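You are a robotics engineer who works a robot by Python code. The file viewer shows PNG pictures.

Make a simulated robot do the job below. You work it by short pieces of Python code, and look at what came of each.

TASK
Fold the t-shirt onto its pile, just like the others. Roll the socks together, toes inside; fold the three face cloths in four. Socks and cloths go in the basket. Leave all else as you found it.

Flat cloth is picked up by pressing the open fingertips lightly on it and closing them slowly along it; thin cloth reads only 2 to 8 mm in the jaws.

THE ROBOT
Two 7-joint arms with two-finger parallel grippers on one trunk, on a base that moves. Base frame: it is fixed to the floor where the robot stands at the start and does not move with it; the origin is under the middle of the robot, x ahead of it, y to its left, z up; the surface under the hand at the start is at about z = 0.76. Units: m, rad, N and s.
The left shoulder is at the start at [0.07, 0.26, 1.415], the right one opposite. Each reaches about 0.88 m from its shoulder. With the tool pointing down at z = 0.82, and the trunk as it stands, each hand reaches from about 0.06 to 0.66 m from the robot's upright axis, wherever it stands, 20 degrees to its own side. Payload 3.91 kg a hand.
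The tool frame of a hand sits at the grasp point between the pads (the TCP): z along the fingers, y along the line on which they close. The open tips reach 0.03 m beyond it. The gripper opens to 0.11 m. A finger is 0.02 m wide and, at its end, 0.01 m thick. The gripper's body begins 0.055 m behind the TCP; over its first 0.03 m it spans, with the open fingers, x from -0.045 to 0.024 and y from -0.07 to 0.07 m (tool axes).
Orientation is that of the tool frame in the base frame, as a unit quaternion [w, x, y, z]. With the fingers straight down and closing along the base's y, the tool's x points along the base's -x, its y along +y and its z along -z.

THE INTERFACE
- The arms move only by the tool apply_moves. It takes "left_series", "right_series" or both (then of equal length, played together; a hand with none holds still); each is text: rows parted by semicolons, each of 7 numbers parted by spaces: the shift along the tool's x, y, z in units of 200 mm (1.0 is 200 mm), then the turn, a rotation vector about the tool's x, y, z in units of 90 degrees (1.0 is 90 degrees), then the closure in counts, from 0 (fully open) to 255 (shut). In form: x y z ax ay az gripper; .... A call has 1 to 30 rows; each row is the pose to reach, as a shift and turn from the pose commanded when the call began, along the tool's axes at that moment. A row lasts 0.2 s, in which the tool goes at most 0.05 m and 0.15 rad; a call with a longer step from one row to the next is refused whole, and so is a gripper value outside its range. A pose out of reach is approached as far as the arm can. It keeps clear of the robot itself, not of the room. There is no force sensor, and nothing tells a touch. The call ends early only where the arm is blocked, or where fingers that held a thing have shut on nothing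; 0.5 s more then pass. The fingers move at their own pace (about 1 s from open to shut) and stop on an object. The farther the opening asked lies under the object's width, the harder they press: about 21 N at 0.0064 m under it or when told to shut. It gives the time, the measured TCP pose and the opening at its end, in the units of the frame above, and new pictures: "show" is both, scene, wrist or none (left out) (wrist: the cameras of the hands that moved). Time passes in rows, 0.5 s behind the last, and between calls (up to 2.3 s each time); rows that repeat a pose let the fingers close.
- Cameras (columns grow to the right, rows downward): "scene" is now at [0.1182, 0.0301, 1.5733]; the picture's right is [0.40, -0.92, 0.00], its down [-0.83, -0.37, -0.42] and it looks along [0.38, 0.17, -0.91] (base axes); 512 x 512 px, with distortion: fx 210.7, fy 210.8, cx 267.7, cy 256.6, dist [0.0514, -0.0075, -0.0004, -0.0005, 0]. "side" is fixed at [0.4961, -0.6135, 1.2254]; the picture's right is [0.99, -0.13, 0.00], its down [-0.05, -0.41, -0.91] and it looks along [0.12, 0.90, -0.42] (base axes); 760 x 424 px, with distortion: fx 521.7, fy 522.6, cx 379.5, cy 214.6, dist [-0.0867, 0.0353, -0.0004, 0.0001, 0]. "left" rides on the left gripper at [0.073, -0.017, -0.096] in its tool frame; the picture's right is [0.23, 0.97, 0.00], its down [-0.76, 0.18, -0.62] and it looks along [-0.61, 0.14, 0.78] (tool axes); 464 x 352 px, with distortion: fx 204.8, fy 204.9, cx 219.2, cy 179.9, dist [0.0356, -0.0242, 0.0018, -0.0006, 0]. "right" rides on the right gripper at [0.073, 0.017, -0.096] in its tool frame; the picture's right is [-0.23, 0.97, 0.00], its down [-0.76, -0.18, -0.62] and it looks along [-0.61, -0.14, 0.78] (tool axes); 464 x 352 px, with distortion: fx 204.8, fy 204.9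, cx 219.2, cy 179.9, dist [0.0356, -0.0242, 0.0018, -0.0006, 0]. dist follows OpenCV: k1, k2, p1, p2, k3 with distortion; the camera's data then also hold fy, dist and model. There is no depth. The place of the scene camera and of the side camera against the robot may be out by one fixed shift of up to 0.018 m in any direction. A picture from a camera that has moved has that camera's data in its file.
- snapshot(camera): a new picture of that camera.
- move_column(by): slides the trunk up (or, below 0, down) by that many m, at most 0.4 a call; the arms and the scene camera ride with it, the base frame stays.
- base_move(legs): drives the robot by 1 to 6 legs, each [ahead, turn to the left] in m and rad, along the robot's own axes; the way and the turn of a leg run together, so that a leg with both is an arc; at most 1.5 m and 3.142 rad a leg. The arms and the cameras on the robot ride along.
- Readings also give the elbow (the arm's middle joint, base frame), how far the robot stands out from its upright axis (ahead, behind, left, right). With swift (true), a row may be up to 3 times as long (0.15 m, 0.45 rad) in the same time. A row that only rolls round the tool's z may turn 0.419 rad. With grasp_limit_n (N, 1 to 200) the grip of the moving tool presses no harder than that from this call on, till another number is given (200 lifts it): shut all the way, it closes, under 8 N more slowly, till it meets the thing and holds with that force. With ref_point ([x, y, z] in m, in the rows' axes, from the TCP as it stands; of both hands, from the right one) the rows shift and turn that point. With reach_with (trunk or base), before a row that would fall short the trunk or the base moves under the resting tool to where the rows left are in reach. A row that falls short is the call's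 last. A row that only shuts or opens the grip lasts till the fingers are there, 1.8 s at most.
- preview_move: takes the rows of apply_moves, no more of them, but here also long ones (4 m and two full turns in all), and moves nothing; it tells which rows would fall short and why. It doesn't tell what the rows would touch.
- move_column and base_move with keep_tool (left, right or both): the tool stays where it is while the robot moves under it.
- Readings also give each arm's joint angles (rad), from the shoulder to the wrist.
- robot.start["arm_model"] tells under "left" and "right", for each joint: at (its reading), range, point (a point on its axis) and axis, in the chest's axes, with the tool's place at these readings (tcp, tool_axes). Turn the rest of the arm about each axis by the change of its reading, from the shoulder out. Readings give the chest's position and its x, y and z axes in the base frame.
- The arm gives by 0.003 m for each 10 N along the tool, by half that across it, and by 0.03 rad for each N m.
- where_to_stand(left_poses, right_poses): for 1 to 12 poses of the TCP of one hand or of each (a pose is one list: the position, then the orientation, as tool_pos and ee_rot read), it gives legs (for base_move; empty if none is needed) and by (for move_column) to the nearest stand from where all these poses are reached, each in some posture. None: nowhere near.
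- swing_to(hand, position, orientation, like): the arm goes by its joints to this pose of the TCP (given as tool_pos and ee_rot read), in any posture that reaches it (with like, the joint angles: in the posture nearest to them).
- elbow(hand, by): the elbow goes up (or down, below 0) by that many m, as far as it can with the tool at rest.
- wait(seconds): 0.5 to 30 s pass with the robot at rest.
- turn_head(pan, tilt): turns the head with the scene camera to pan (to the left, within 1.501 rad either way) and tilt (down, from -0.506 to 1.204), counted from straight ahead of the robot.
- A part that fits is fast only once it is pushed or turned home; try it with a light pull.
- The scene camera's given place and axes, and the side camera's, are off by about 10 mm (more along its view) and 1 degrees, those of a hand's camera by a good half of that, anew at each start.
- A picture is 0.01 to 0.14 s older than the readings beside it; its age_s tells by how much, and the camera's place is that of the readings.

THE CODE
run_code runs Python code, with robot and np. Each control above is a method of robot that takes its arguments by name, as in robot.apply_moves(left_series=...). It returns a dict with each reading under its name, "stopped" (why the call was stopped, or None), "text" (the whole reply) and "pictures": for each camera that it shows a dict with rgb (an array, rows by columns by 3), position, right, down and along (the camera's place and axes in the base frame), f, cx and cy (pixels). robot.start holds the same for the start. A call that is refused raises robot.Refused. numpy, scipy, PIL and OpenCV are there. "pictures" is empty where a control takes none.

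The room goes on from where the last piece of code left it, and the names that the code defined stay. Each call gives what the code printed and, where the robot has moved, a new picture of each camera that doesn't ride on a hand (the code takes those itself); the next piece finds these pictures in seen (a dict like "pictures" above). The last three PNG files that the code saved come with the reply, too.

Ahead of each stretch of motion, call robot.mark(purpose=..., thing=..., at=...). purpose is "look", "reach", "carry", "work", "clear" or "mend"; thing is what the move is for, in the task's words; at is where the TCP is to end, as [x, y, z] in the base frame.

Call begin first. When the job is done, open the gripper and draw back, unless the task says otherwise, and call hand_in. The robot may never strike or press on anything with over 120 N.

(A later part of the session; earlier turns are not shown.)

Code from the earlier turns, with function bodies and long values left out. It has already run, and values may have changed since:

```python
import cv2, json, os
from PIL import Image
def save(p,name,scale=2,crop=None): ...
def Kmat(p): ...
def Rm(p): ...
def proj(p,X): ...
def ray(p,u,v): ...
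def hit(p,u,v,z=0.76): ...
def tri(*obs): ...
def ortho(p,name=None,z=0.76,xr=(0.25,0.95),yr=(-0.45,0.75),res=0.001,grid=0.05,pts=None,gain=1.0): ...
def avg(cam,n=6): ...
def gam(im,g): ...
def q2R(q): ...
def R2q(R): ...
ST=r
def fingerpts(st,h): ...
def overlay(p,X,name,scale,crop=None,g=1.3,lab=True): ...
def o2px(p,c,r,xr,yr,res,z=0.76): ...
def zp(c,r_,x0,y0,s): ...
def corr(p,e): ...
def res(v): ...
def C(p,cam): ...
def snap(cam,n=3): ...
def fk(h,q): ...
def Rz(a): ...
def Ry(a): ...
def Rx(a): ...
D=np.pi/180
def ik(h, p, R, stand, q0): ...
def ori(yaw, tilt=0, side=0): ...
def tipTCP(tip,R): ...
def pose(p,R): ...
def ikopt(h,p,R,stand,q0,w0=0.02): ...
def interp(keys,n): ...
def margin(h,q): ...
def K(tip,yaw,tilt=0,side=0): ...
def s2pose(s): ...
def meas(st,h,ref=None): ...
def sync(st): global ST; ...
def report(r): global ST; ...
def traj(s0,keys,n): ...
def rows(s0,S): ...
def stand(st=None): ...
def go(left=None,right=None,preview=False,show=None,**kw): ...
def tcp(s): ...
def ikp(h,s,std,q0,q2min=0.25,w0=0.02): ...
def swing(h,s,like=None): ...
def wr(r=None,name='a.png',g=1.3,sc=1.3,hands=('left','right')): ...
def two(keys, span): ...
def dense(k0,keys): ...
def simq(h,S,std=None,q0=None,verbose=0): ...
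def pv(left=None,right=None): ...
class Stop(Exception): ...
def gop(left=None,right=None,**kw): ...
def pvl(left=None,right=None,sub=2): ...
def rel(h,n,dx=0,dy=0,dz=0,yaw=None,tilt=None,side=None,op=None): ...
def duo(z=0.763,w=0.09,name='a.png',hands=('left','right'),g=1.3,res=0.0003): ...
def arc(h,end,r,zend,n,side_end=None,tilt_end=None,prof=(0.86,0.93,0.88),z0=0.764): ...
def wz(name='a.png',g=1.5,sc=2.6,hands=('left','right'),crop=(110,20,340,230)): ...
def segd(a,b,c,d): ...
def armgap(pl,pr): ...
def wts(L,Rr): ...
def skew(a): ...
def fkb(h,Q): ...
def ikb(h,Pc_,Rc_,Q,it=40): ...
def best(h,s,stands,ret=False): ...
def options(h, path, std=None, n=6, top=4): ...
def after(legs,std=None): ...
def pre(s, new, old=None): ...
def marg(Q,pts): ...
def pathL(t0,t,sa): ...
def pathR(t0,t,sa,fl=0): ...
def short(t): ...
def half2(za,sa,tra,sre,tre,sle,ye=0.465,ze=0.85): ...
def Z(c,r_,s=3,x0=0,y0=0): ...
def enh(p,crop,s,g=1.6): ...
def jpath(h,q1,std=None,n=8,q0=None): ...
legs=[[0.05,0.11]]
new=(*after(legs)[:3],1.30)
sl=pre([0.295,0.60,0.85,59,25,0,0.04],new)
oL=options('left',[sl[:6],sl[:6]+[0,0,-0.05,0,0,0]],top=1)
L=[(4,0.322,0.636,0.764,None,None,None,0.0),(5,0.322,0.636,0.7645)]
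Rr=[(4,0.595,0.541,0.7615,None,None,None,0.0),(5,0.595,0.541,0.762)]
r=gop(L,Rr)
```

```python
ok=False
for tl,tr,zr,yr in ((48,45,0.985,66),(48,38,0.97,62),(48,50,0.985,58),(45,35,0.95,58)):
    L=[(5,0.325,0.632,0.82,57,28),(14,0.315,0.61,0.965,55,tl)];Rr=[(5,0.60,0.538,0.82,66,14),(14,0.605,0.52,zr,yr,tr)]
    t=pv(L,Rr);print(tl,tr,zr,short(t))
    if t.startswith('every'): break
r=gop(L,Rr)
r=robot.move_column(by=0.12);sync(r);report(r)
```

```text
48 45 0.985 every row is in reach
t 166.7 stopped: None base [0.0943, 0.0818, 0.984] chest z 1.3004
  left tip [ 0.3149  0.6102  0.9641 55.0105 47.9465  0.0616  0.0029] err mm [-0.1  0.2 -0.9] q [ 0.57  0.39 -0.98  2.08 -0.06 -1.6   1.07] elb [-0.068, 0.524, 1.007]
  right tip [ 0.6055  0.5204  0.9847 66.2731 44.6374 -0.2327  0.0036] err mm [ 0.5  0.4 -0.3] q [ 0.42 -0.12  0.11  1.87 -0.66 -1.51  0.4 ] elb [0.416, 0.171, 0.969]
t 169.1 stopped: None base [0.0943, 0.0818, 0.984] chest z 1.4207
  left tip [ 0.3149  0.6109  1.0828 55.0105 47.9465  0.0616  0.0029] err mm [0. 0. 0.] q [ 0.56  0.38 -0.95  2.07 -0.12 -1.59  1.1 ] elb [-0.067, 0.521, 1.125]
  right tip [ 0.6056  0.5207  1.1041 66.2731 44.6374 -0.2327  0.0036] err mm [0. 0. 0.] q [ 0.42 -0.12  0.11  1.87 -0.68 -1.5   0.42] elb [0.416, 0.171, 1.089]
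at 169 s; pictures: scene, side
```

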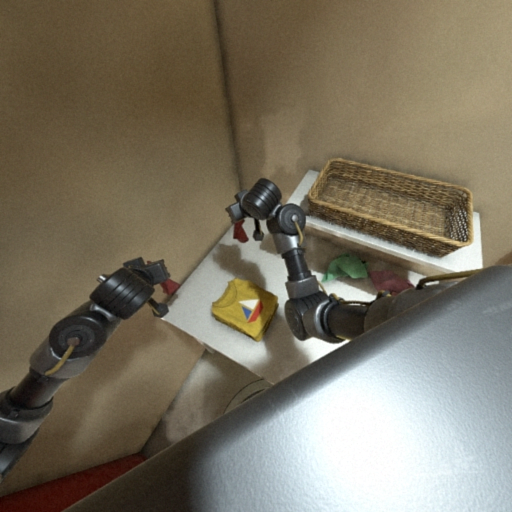

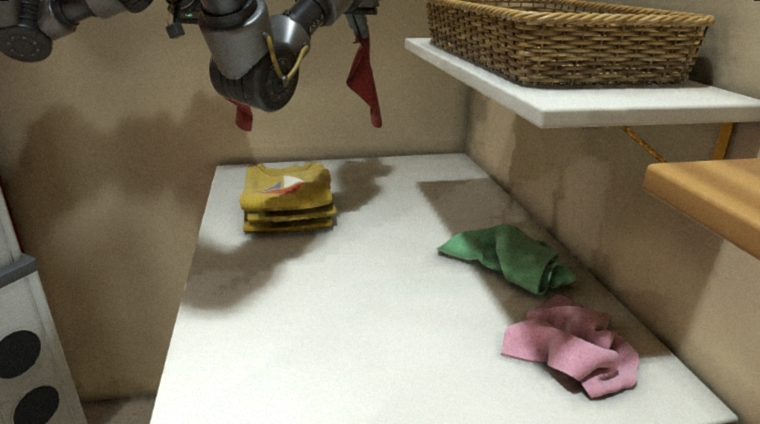

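```python
_s2pose=s2pose
def s2pose(s):
    R=ori(*s[3:6])
    if len(s)>7: R=R@Rz(s[7]*D)
    return tipTCP(s[:3],R),R
cands=[[[-0.2,-0.35],[-0.2,-0.42]],[[-0.2,-0.35],[-0.2,-0.32]],[[-0.18,-0.35],[-0.16,-0.3]],[[-0.15,-0.4],[-0.2,-0.3]],[[-0.15,-0.4],[-0.28,-0.3]]]
G=[after(c)[:3] for c in cands];print(np.round(G,3));ZS=(1.1,1.18,1.26,1.34,1.42);stands=[(*g,z) for g in G for z in ZS]
for nm,h,s in (('Lhi','left',[0.38,-0.08,0.99,0,40,0]),('Llo','left',[0.29,0.08,0.775,5,25,0]),('Rhi','right',[0.38,-0.08,0.99,10,40,0]),('Rlo','right',[0.29,0.08,0.78,13,15,0]),
   ('mand','left',[0.33,0.08,0.772,3.5,87,0,0,180]),('mand0','left',[0.33,0.08,0.772,3.5,87,0,0,0]),('strip','right',[0.265,0.0,0.765,94,0,10])):
    m=best(h,s,stands).reshape(len(G),-1);print(nm,' '.join('%.2f@%.2f'%(a.max(),ZS[a.argmax()]) for a in m))
```

```text
[[-0.223 -0.143  0.214]
 [-0.219 -0.152  0.314]
 [-0.169 -0.121  0.334]
 [-0.191 -0.106  0.284]
 [-0.263 -0.14   0.284]]
Lhi 0.41@1.42 0.29@1.42 0.22@1.42 0.22@1.42 0.21@1.42
Llo 0.70@1.34 0.66@1.34 0.66@1.34 0.65@1.34 0.59@1.34
Rhi 0.57@1.42 0.53@1.42 0.42@1.42 0.49@1.42 0.65@1.42
Rlo 0.00@1.10 0.06@1.26 0.19@1.34 0.17@1.34 0.05@1.26
mand 0.42@1.26 0.47@1.26 0.27@1.26 0.29@1.26 0.45@1.26
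mand0 0.45@1.10 0.50@1.10 0.28@1.10 0.32@1.10 0.64@1.10
strip 0.00@1.10 0.04@1.34 0.15@1.42 0.14@1.34 0.04@1.26
at 169 s; pictures: none, as the robot has not moved
```

```python
legs=[[-0.18,-0.35],[-0.17,-0.28]];print(after(legs))
r=robot.base_move(legs=legs);sync(r);report(r)
r=robot.turn_head(pan=-0.15,tilt=0.85);sync(r)
wz('a.png',crop=(0,0,464,260),sc=1.3,g=1.5)
```

```text
(np.float64(-0.17719375672661536), np.float64(-0.12742642021767114), 0.354, 1.4207)
t 174.9 stopped: None base [-0.181, -0.1294, 0.35] chest z 1.4208
  left tip [ 0.3139  0.1663  1.0834 18.6617 47.7935 -0.337   0.0029] err mm [0. 0. 0.] q [ 0.55  0.38 -0.93  2.08 -0.12 -1.59  1.08] elb [-0.05, 0.318, 1.122]
  right tip [ 0.4938 -0.0782  1.1041 29.7826 44.8768 -0.1347  0.0036] err mm [0. 0. 0.] q [ 0.42 -0.12  0.11  1.87 -0.68 -1.5   0.41] elb [0.133, -0.248, 1.089]
at 179 s; pictures: scene, side, a.png
```

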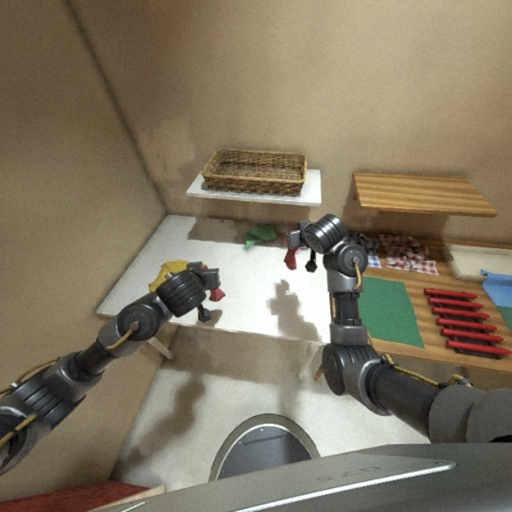

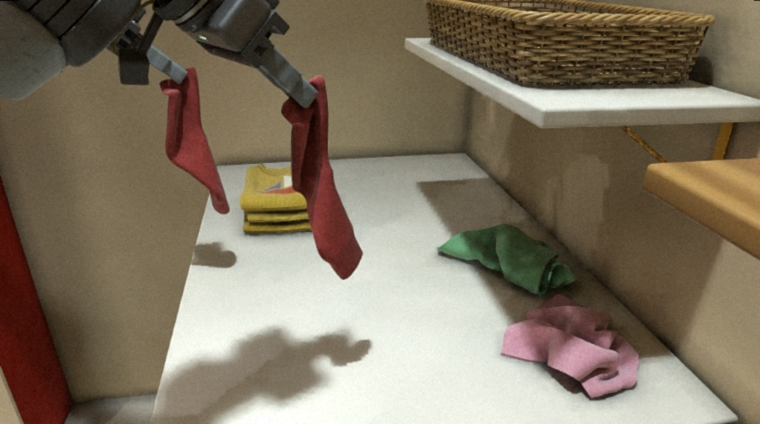

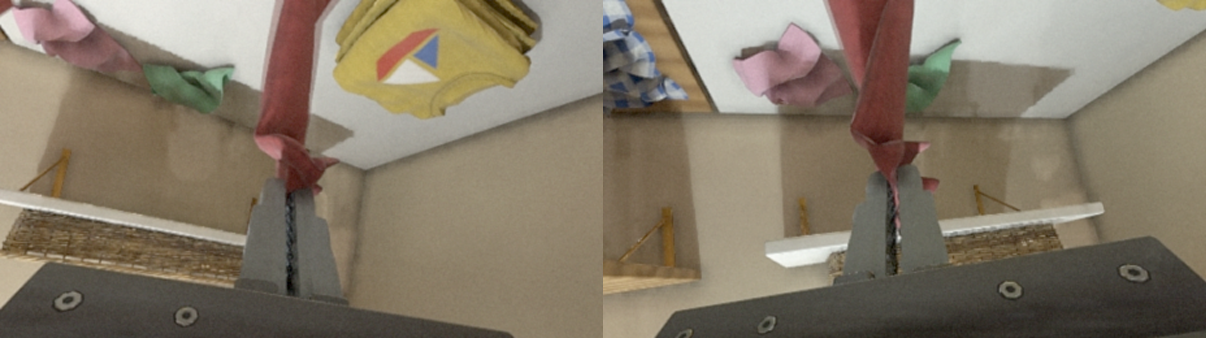

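```python
r=robot.move_column(by=-0.07);sync(r);report(r)
for t1,t2 in ((28,12),(33,15),(38,20)):
    L=[(10,0.25,0.27,1.03,12,48,0)]
    Rr=[(7,0.39,-0.11,1.005,20,t1+4,0),(11,0.345,-0.085,0.95,16,t1,0),(16,0.308,-0.035,0.887,14,(t1+t2)/2,0),(21,0.302,0.028,0.822,13,t2,0),(27,0.302,0.09,0.774,13,t2,0)]
    t=pv(L,Rr);print(t1,t2,short(t))
    if t.startswith('every'): break
r=gop(L,Rr);wz('a.png',crop=(0,0,464,260),sc=1.5,g=1.5,hands=('right',))
k8=dict(z=0.765,xr=(0.22,0.52),yr=(-0.2,0.2),res=0.0007)
def both(name='b.png',**k):
    Image.fromarray(np.hstack([ortho(snap('scene'),**k),ortho(snap('side'),**k)])).save(name)
both(**k8)
```

```text
t 183.5 stopped: None base [-0.1809, -0.1293, 0.35] chest z 1.3507
  left tip [ 0.313   0.1658  1.0143 18.6617 47.7935 -0.337   0.0029] err mm [0. 0. 0.] q [ 0.55  0.38 -0.93  2.08 -0.11 -1.59  1.07] elb [-0.05, 0.318, 1.052]
  right tip [ 0.4937 -0.0786  1.0349 29.7229 44.904   0.0099  0.0036] err mm [0. 0. 0.] q [ 0.42 -0.12  0.11  1.87 -0.67 -1.5   0.41] elb [0.133, -0.249, 1.019]
28 12 every row is in reach
t 190.4 stopped: None base [-0.1809, -0.1293, 0.35] chest z 1.3506
  left tip [ 0.2507  0.2702  1.0297 11.8326 48.0947  0.2535  0.0029] err mm [ 0.7  0.2 -0.3] q [ 0.11 -0.17  0.02  2.27  0.22 -1.54 -0.45] elb [-0.113, 0.105, 0.983]
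  right tip [ 0.3018  0.0897  0.7735 13.1668 12.2444 -0.0267  0.0036] err mm [-0.2 -0.3 -0.5] q [ 0.52 -0.17 -0.78  1.03 -0.4  -1.37  1.29] elb [0.139, -0.199, 1.041]
at 191 s; pictures: scene, side, a.png, b.png
```

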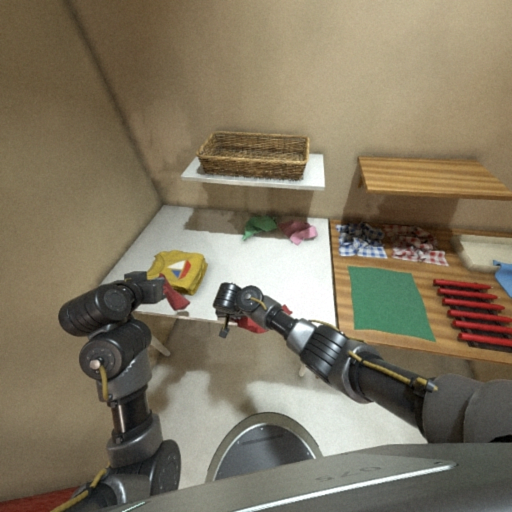

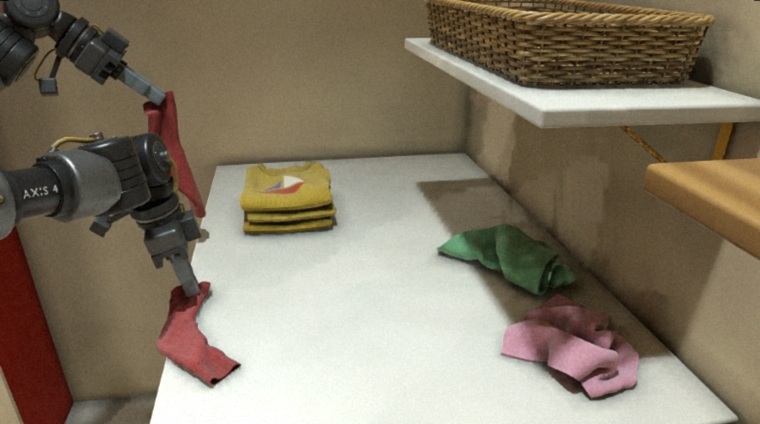

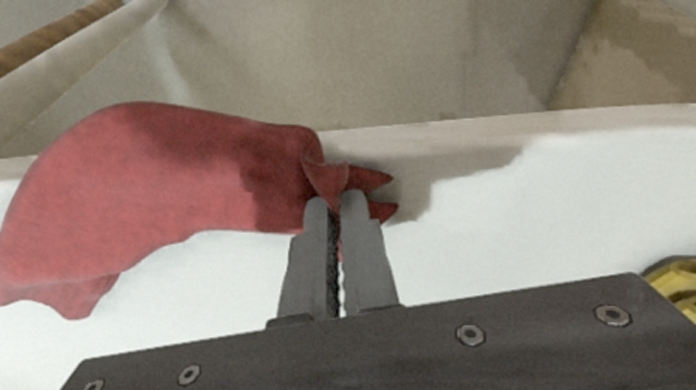

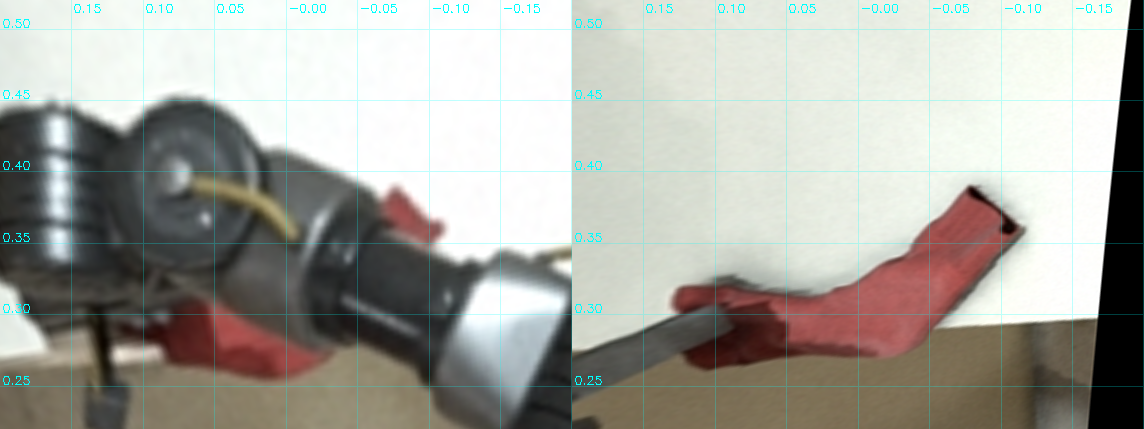

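```python
robot.mark(purpose="clear",thing="the socks",at=[0.42,-0.22,0.93])
Rr=[(3,0.309,0.092,0.772,18,12,0),(4,0.309,0.092,0.772),(7,0.309,0.096,0.773,18,12,0,0.03),(11,0.308,0.09,0.81),(20,0.38,-0.24,0.90,20,20,0)]
r=gop(None,Rr)
both(**k8)
```

```text
Traceback (most recent call last):
  File "code87", line 4, in <module>
    r=gop(None,Rr)
  File "code24", line 13, in gop
    if t!='every row is in reach': raise Stop(t)
                                   ^^^^^^^^^^^^^
Stop: step too long right [0.054 0.037]
at 191 s; pictures: none, as the robot has not moved
```

```python
Rr[-1]=(23,0.38,-0.24,0.90,20,20,0)
r=gop(None,Rr)
both(**k8)
```

```text
t 195.5 stopped: None base [-0.1809, -0.1293, 0.35] chest z 1.3513
  left tip [ 0.2508  0.2698  1.0298 11.8326 48.0947  0.2535  0.0029] err mm [ 0.8 -0.2 -0.2] q [ 0.11 -0.16  0.02  2.26  0.24 -1.54 -0.46] elb [-0.114, 0.106, 0.983]
  right tip [ 0.3794 -0.2412  0.8991 19.8976 19.8657 -0.0939  0.0302] err mm [-0.6 -1.2 -0.9] q [ 0.13 -0.19  0.4   2.02 -0.47 -1.77  0.04] elb [0.03, -0.267, 0.984]
at 196 s; pictures: scene, side, b.png
```

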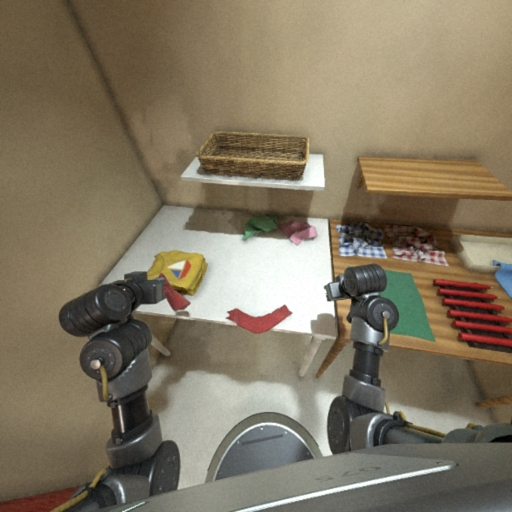

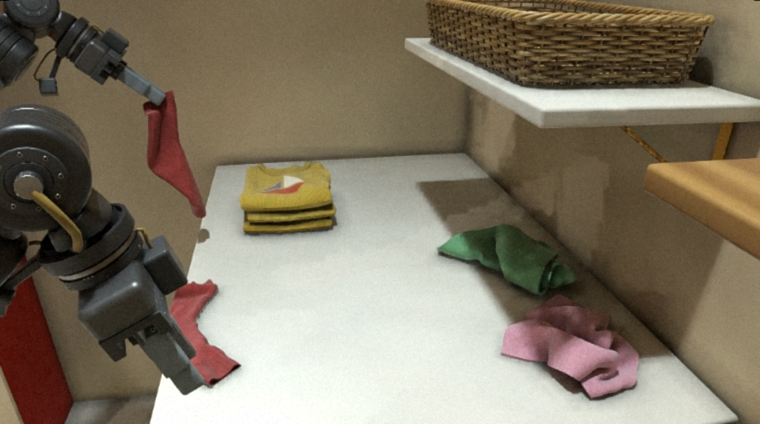

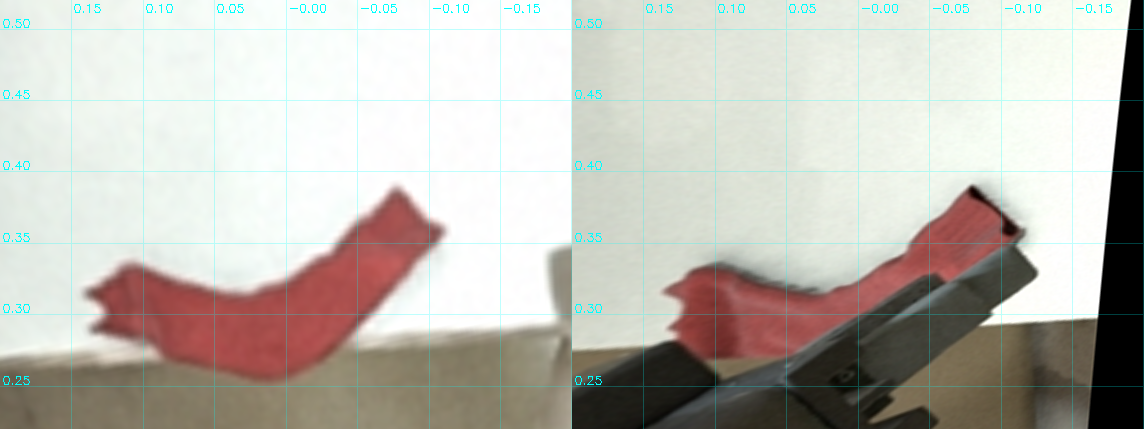

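```python
robot.mark(purpose="carry",thing="the socks",at=[0.30,0.095,0.805])
for t1,t2 in ((36,25),(42,28),(46,32)):
    L=[(12,0.375,-0.085,1.02,10,t1+4,0),(15,0.37,-0.105,0.99,9,t1+2,0),(18,0.340,-0.083,0.95,8,t1,0),(22,0.308,-0.033,0.889,7,(t1+t2)/2,0),(26,0.304,0.03,0.826,7,t2,0),(30,0.309,0.09,0.782,8,t2,0)]
    t=pv(L,None);print(t1,t2,short(t))
    if t.startswith('every'): break
r=gop(L,None);wz('a.png',crop=(0,0,464,260),sc=1.8,g=1.5,hands=('left',))
both(**k8)
```

```text
36 25 every row is in reach
t 202.0 stopped: None base [-0.1809, -0.1293, 0.35] chest z 1.3508
  left tip [ 0.3097  0.0901  0.7818  7.6235 25.2353  0.0557  0.003 ] err mm [ 0.7  0.1 -0.2] q [ 0.38  0.12 -0.83  1.42 -0.32 -1.22  0.94] elb [-0.058, 0.2159, 1.008]
  right tip [ 0.3796 -0.2404  0.8998 19.9389 19.8265 -0.3303  0.0302] err mm [-0.4 -0.4 -0.2] q [ 0.13 -0.19  0.39  2.02 -0.48 -1.77  0.05] elb [0.03, -0.268, 0.984]
at 202 s; pictures: scene, side, a.png, b.png
```

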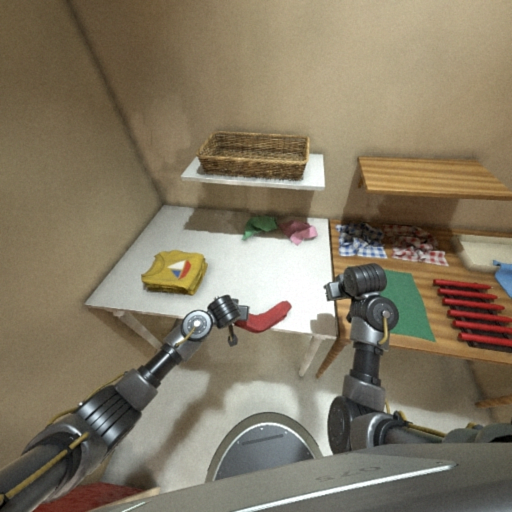

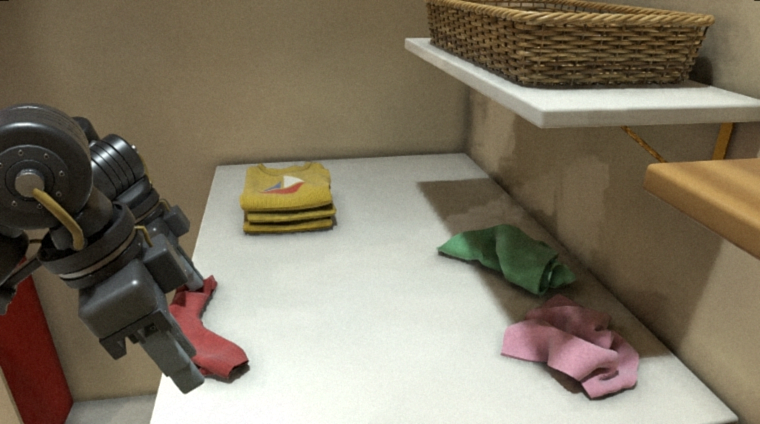

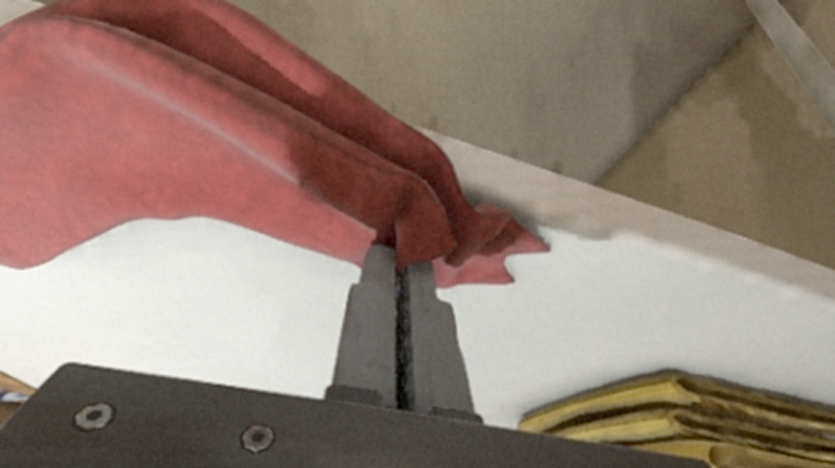

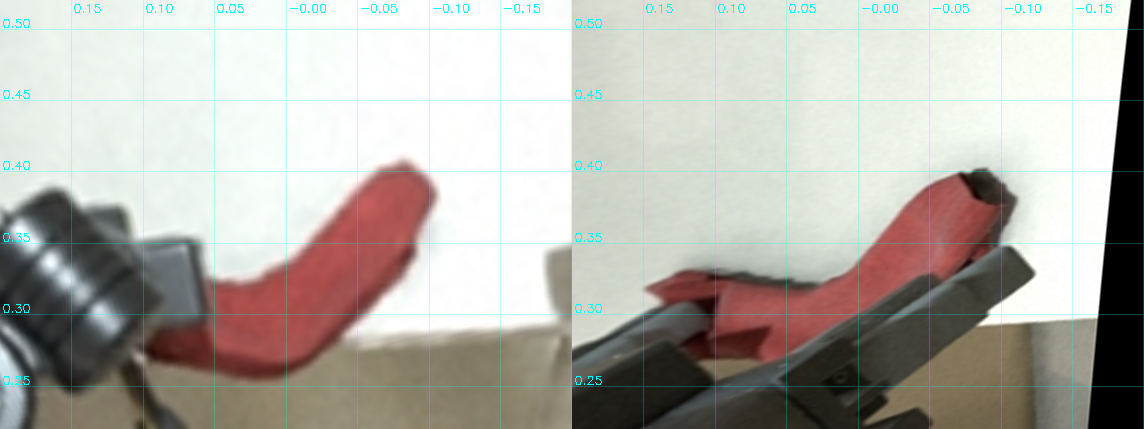

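```python
_meas=meas
def meas(st,h,ref=None):
    if ref is None or len(ref)==7: return _meas(st,h,ref)
    R=q2R(st[h+'_ee_rot']);p=np.array(st[h+'_tool_pos'])+0.03*R[:,2];z=R[:,2]
    y=np.arctan2(z[1],z[0])/D;t=np.arccos(-z[2])/D;y+=360*np.round((ref[3]-y)/360)
    M_=ori(y,t,0).T@R;ro=np.arctan2(M_[1,0],M_[0,0])/D;ro+=360*np.round((ref[7]-ro)/360)
    return np.array([*p,y,t,0,st[h+'_opening'],ro])
robot.mark(purpose="clear",thing="the socks",at=[0.26,0.12,0.87])
L=[(3,0.309,0.098,0.779,9,25,0),(4,0.309,0.098,0.779),(7,0.309,0.103,0.780,9,25,0,0.03),(12,0.295,0.103,0.82),(16,0.27,0.11,0.85,9,35,0,0.05)]
r=gop(L,None)
ortho(snap('left'),'a.png',z=0.77,xr=(0.24,0.42),yr=(-0.04,0.2),res=0.0003,grid=0.02,gain=1.5)
for cz in (1.35,1.28,1.2):
    Q,m,pts=best('left',[0.325,0.10,0.772,3.5,88,0,0,180],[(*stand()[:3],cz)],True)
    for q,mm,p in zip(Q[:8],m,pts): print(cz,round(mm,2),np.round(q,2),np.round(p[3],2))
```

```text
t 205.8 stopped: None base [-0.1809, -0.1293, 0.35] chest z 1.3509
  left tip [ 0.2708  0.1097  0.8494  8.9165 35.1225 -0.0561  0.0505] err mm [ 0.8 -0.3 -0.6] q [ 0.38  0.34 -1.02  1.81 -0.16 -1.31  1.05] elb [-0.094, 0.287, 1.018]
  right tip [ 0.3795 -0.2402  0.8996 19.9182 19.8461 -0.2121  0.0302] err mm [-0.5 -0.2 -0.4] q [ 0.13 -0.19  0.39  2.02 -0.48 -1.77  0.05] elb [0.03, -0.268, 0.984]
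1.35 0.21 [ 0.22 -0.03 -1.08  0.67  0.83  0.39 -2.47] [-0.1   0.14  0.99]
1.35 0.21 [ 0.21 -0.03 -1.04  0.69  0.8   0.4  -2.5 ] [-0.1   0.13  0.98]
1.35 0.21 [ 0.24 -0.03 -1.13  0.64  0.88  0.36 -2.41] [-0.09  0.13  0.99]
1.35 0.2 [ 0.27 -0.05 -1.27  0.56  0.97  0.29 -2.28] [-0.08  0.13  0.99]
1.35 0.05 [ 0.33 -0.11 -1.61  0.3   1.13  0.09 -1.95] [-0.06  0.11  1.  ]
1.35 0.0 [ 0.49 -0.08 -2.57  0.3   1.13 -0.76 -1.43] [-0.04  0.15  1.01]
1.35 0.0 [ 0.05 -0.15 -0.26  0.88 -0.02  0.57  3.  ] [-0.13  0.1   0.98]
1.35 0.0 [ 0.05 -0.15 -0.26  0.88 -0.02  0.57  3.  ] [-0.13  0.1   0.98]
1.28 0.3 [ 0.43  0.18 -1.7   1.08  1.16 -0.21 -2.34] [-0.07  0.23  0.93]
1.28 0.3 [ 0.29  0.18 -1.38  1.15  0.97 -0.02 -2.52] [-0.11  0.21  0.92]
1.28 0.3 [ 0.17  0.15 -1.1   1.2   0.77  0.11 -2.69] [-0.14  0.19  0.91]
1.28 0.3 [ 0.23  0.17 -1.23  1.18  0.87  0.05 -2.61] [-0.12  0.2   0.91]
1.28 0.3 [ 0.19  0.16 -1.15  1.19  0.81  0.09 -2.66] [-0.13  0.2   0.91]
1.28 0.27 [ 0.45  0.18 -1.76  1.07  1.19 -0.25 -2.31] [-0.06  0.23  0.94]
1.28 0.19 [ 0.52  0.16 -1.94  1.03  1.27 -0.37 -2.22] [-0.04  0.23  0.95]
1.28 0.19 [ 0.53  0.16 -1.95  1.03  1.28 -0.39 -2.21] [-0.04  0.23  0.95]
1.2 0.28 [ 0.49  0.3  -1.68  1.49  1.19 -0.36 -2.6 ] [-0.07  0.28  0.87]
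1.2 0.27 [ 0.32  0.29 -1.38  1.53  0.98 -0.22 -2.73] [-0.11  0.26  0.85]
1.2 0.27 [ 0.49  0.3  -1.69  1.49  1.19 -0.36 -2.6 ] [-0.07  0.28  0.87]
1.2 0.21 [ 0.24  0.27 -1.23  1.55  0.87 -0.17 -2.79] [-0.13  0.24  0.84]
1.2 0.17 [ 0.2   0.25 -1.14  1.56  0.8  -0.14 -2.84] [-0.14  0.23  0.84]
1.2 0.14 [ 0.17  0.24 -1.08  1.57  0.75 -0.12 -2.86] [-0.15  0.22  0.83]
1.2 0.03 [ 1.12 -0.11 -2.48  1.44 -1.39 -1.98  0.65] [0.13 0.19 1.01]
1.2 0.01 [-0.14 -0.14 -0.29  1.62 -0.01  0.02  2.97] [-0.2   0.07  0.83]
at 206 s; pictures: scene, side, a.png
```

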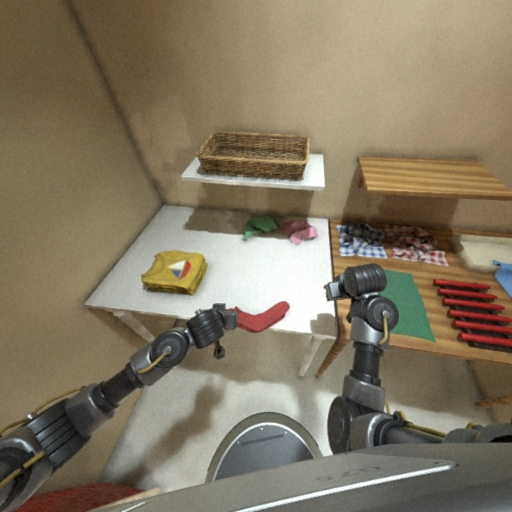

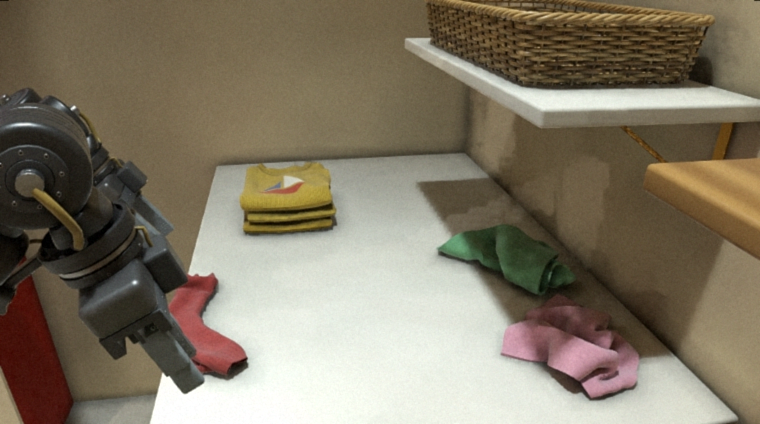

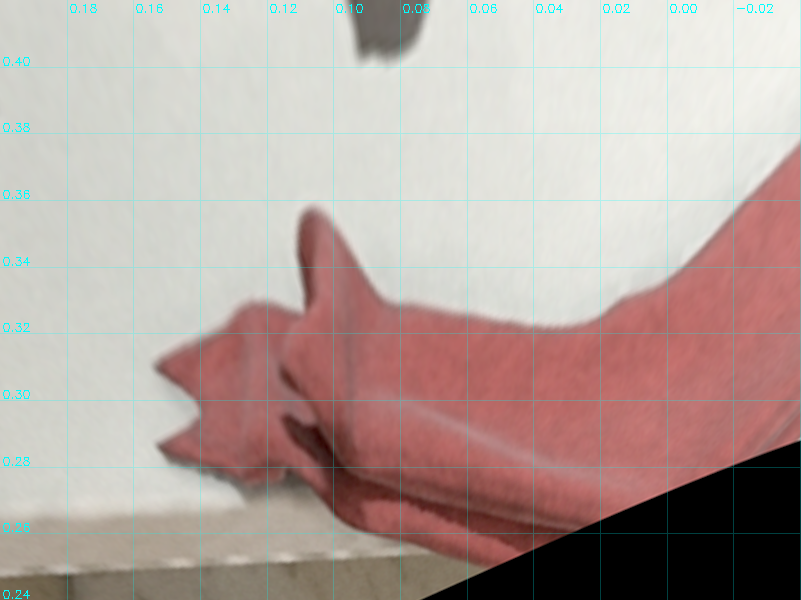

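```python
ps=snap('scene');pd_=snap('side');pl=snap('left')
save(ps,'a.png',2)
save(pd_,'b.png',1.8)
save(gam(pl['rgb'],1.3),'c.png',2.5)
```

```text
at 206 s; pictures: a.png, b.png, c.png
```

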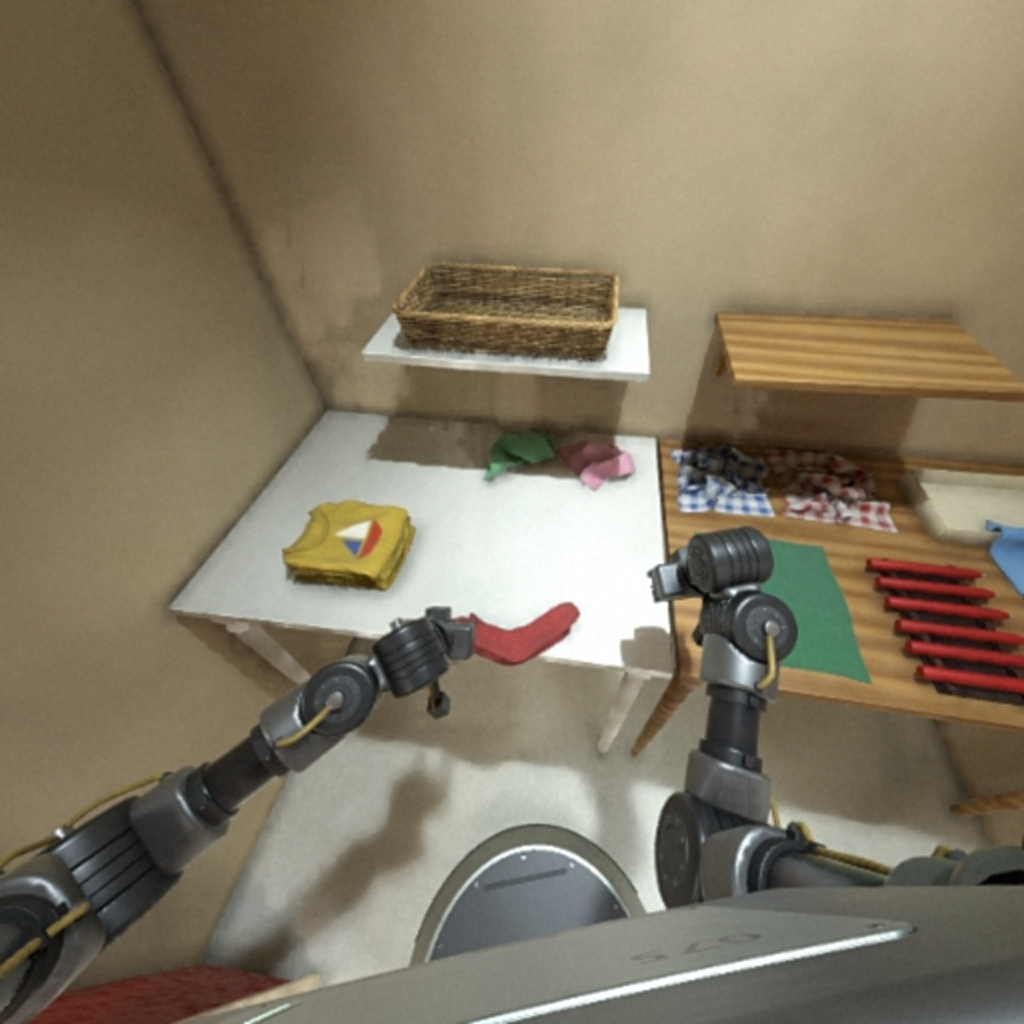

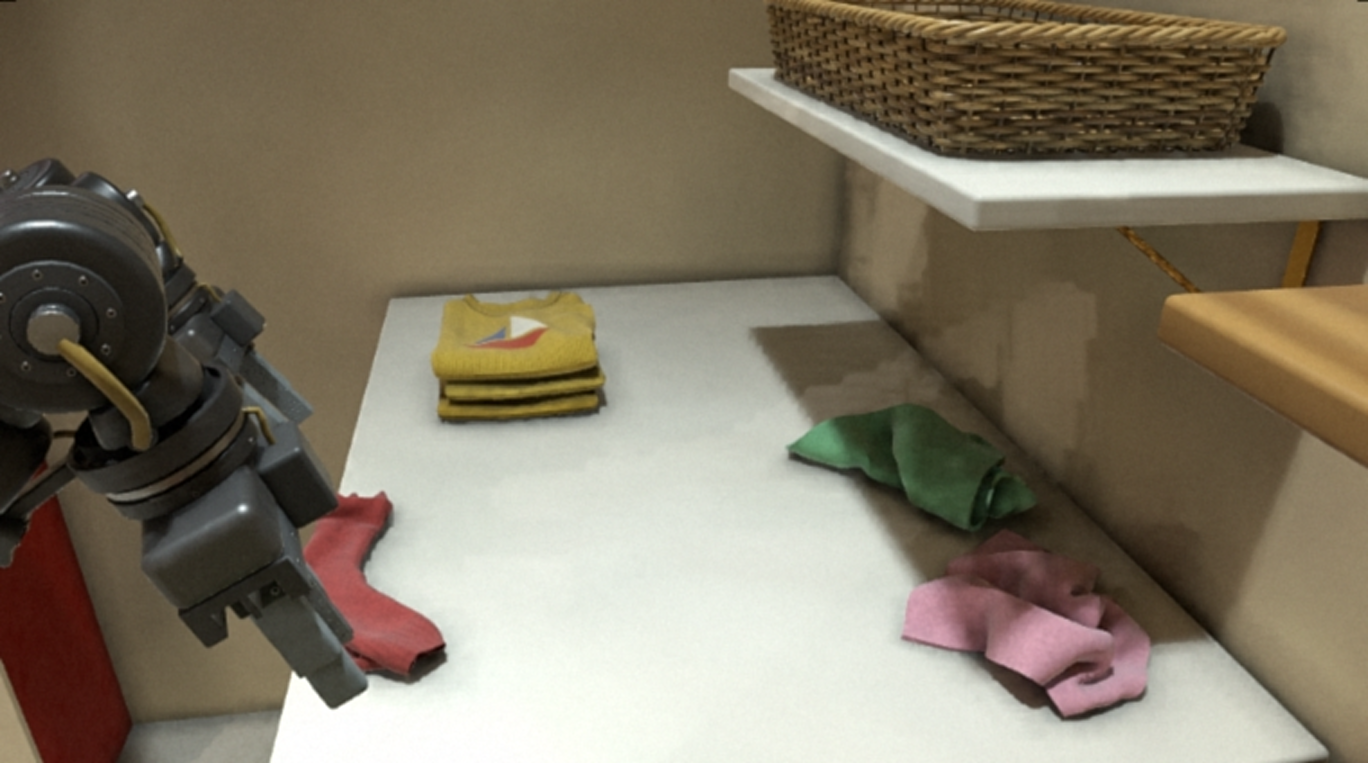

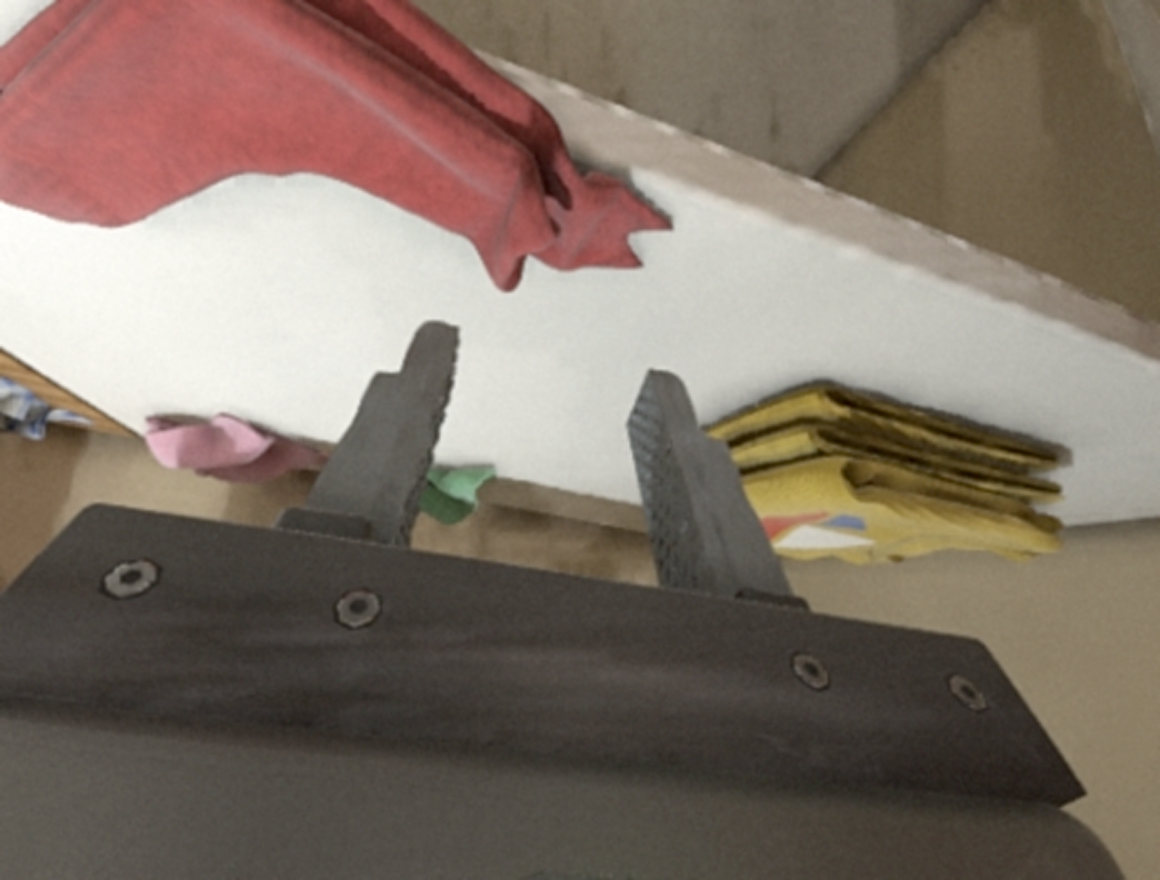

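```python
pd_=snap('side',6);pl=snap('left',6)
save(gam(pd_['rgb'],1.2),'a.png',9,(150,255,260,385))
save(gam(pl['rgb'],1.5),'b.png',7,(130,20,290,140))
ortho(pl,'c.png',z=0.765,xr=(0.22,0.42),yr=(-0.02,0.2),res=0.00025,grid=0.02,gain=1.4)
for h in ('left',): print(robot.start['arm_model'][h])
```

```text
{'at': [0.16249, 0.03421, 0.29601, 1.60692, -0.07505, -1.77308, -0.22305], 'range': [[-1.15192, 2.96706], [-0.40143, 2.56563], [-2.56563, 2.56563], [0.03491, 2.51327], [-1.46608, 1.46608], [-2.00713, 2.00713], [-3.00197, 3.00197]], 'point': [[0.0698, 0.1877, 0.0001], [0.0698, 0.26, 0.0001], [0.0882, 0.2639, -0.1118], [0.1603, 0.282, -0.368], [0.3835, 0.3507, -0.3519], [0.4576, 0.3676, -0.3363], [0.4576, 0.3676, -0.3913]], 'axis': [[0.0, -1.0, -0.0001], [0.9868, 0.0, 0.1619], [-0.1619, -0.0343, 0.9862], [0.2932, -0.956, 0.0149], [-0.1958, -0.0448, 0.9796], [0.2222, -0.975, -0.0002], [0.0001, -0.0002, 1.0]], 'slides': [False, False, False, False, False, False, False], 'tcp': [0.4575, 0.3676, -0.5263], 'tool_axes': [[-1.0, -0.0009, 0.0001], [-0.0009, 1.0, 0.0002], [-0.0001, 0.0002, -1.0]]}
at 206 s; pictures: a.png, b.png, c.png
```

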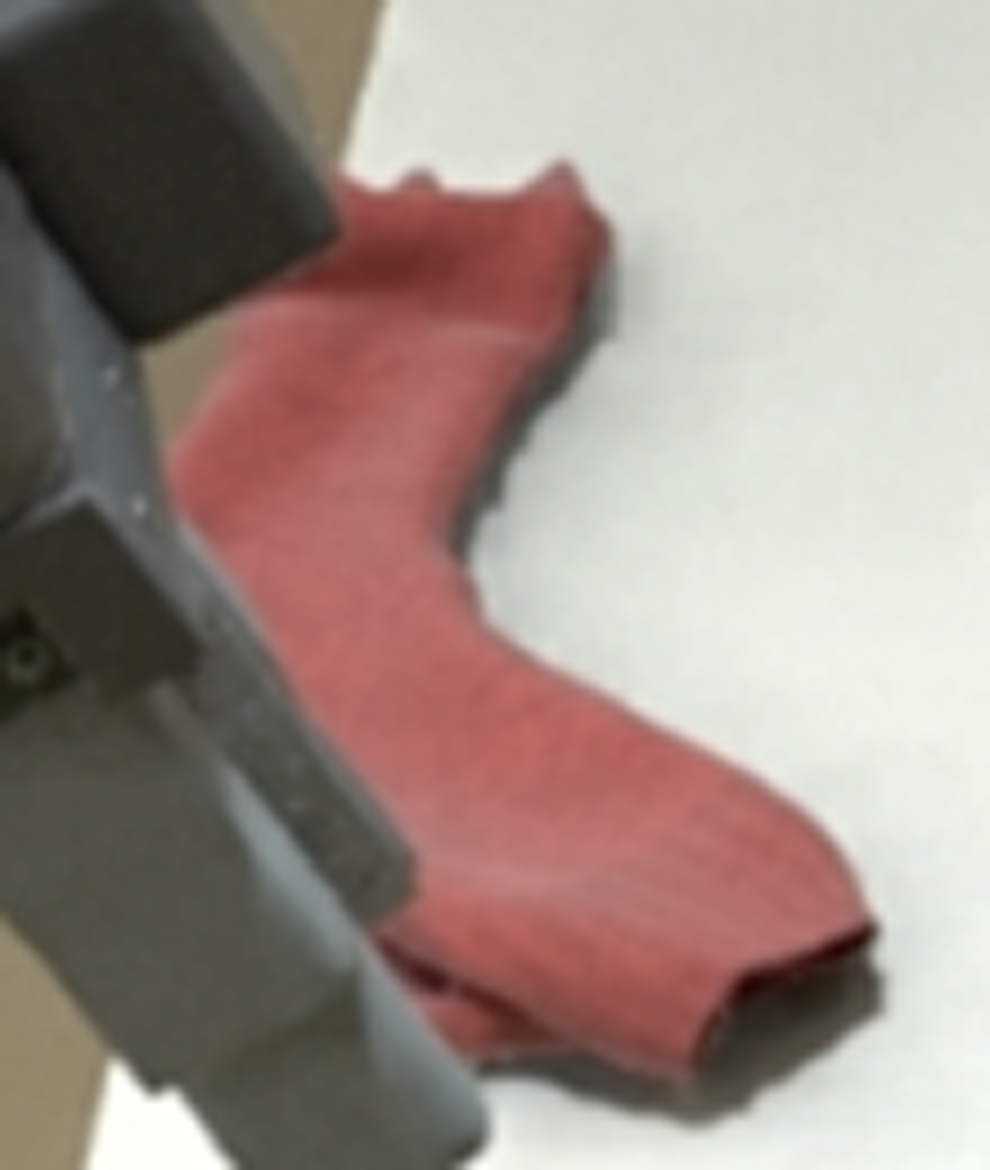

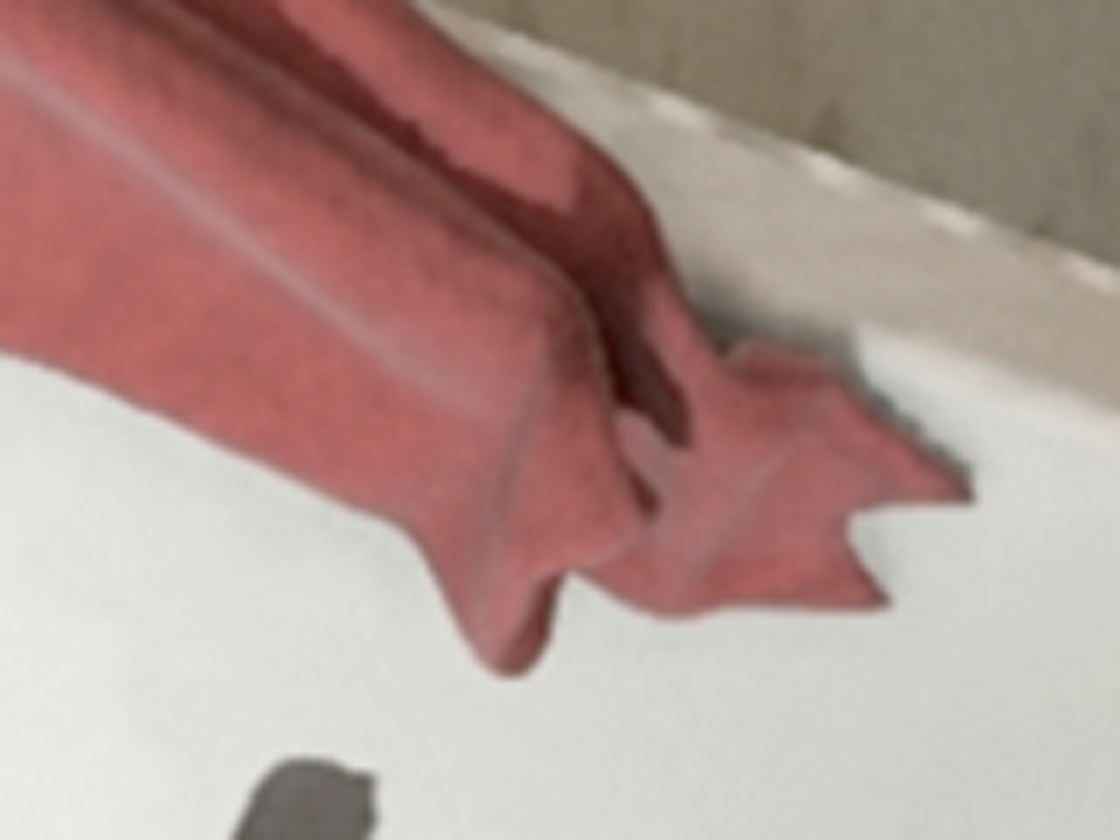

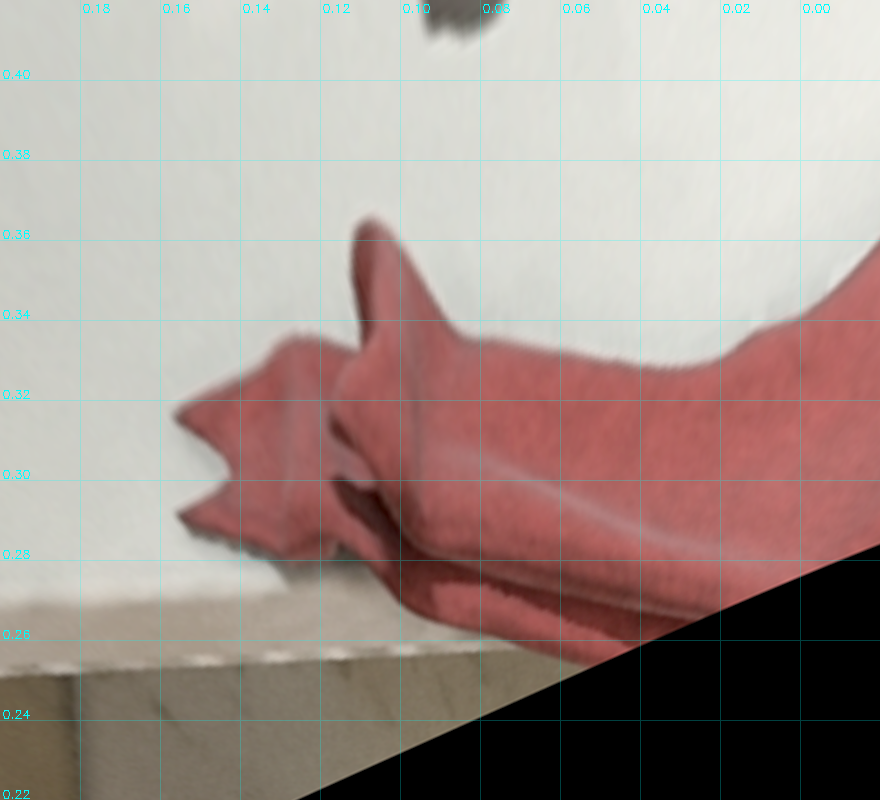

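```python
R=q2R(ST['left_ee_rot']);P=np.array(ST['left_tool_pos'])
def toolplane(p,R,P,x,name):
    zs=np.arange(0.04,-0.07,-0.0002);ys=np.arange(-0.075,0.075,0.0002);YY,ZZ=np.meshgrid(ys,zs)
    X=P+np.stack([np.full(YY.size,x),YY.ravel(),ZZ.ravel()],1)@R.T
    uv=proj(p,X).astype(np.float32)
    im=cv2.remap(gam(p['rgb'],1.5),uv[:,0].reshape(YY.shape),uv[:,1].reshape(YY.shape),cv2.INTER_CUBIC)
    for z in np.arange(-0.06,0.04,0.01):
        r=int(round((0.04-z)/0.0002));cv2.line(im,(0,r),(750,r),(0,255,255),1);cv2.putText(im,'%.2f'%z,(2,r-2),0,0.4,(0,255,255),1)
    for y in np.arange(-0.07,0.075,0.01):
        c=int(round((y+0.075)/0.0002));cv2.line(im,(c,0),(c,550),(0,255,255),1);cv2.putText(im,'%.2f'%y,(c+2,12),0,0.35,(0,255,255),1)
    Image.fromarray(im).save(name)
toolplane(pl,R,P,0.01,'a.png')
save(gam(pd_['rgb'],1.6),'b.png',5,(60,230,230,400))
```

```text
at 206 s; pictures: a.png, b.png
```

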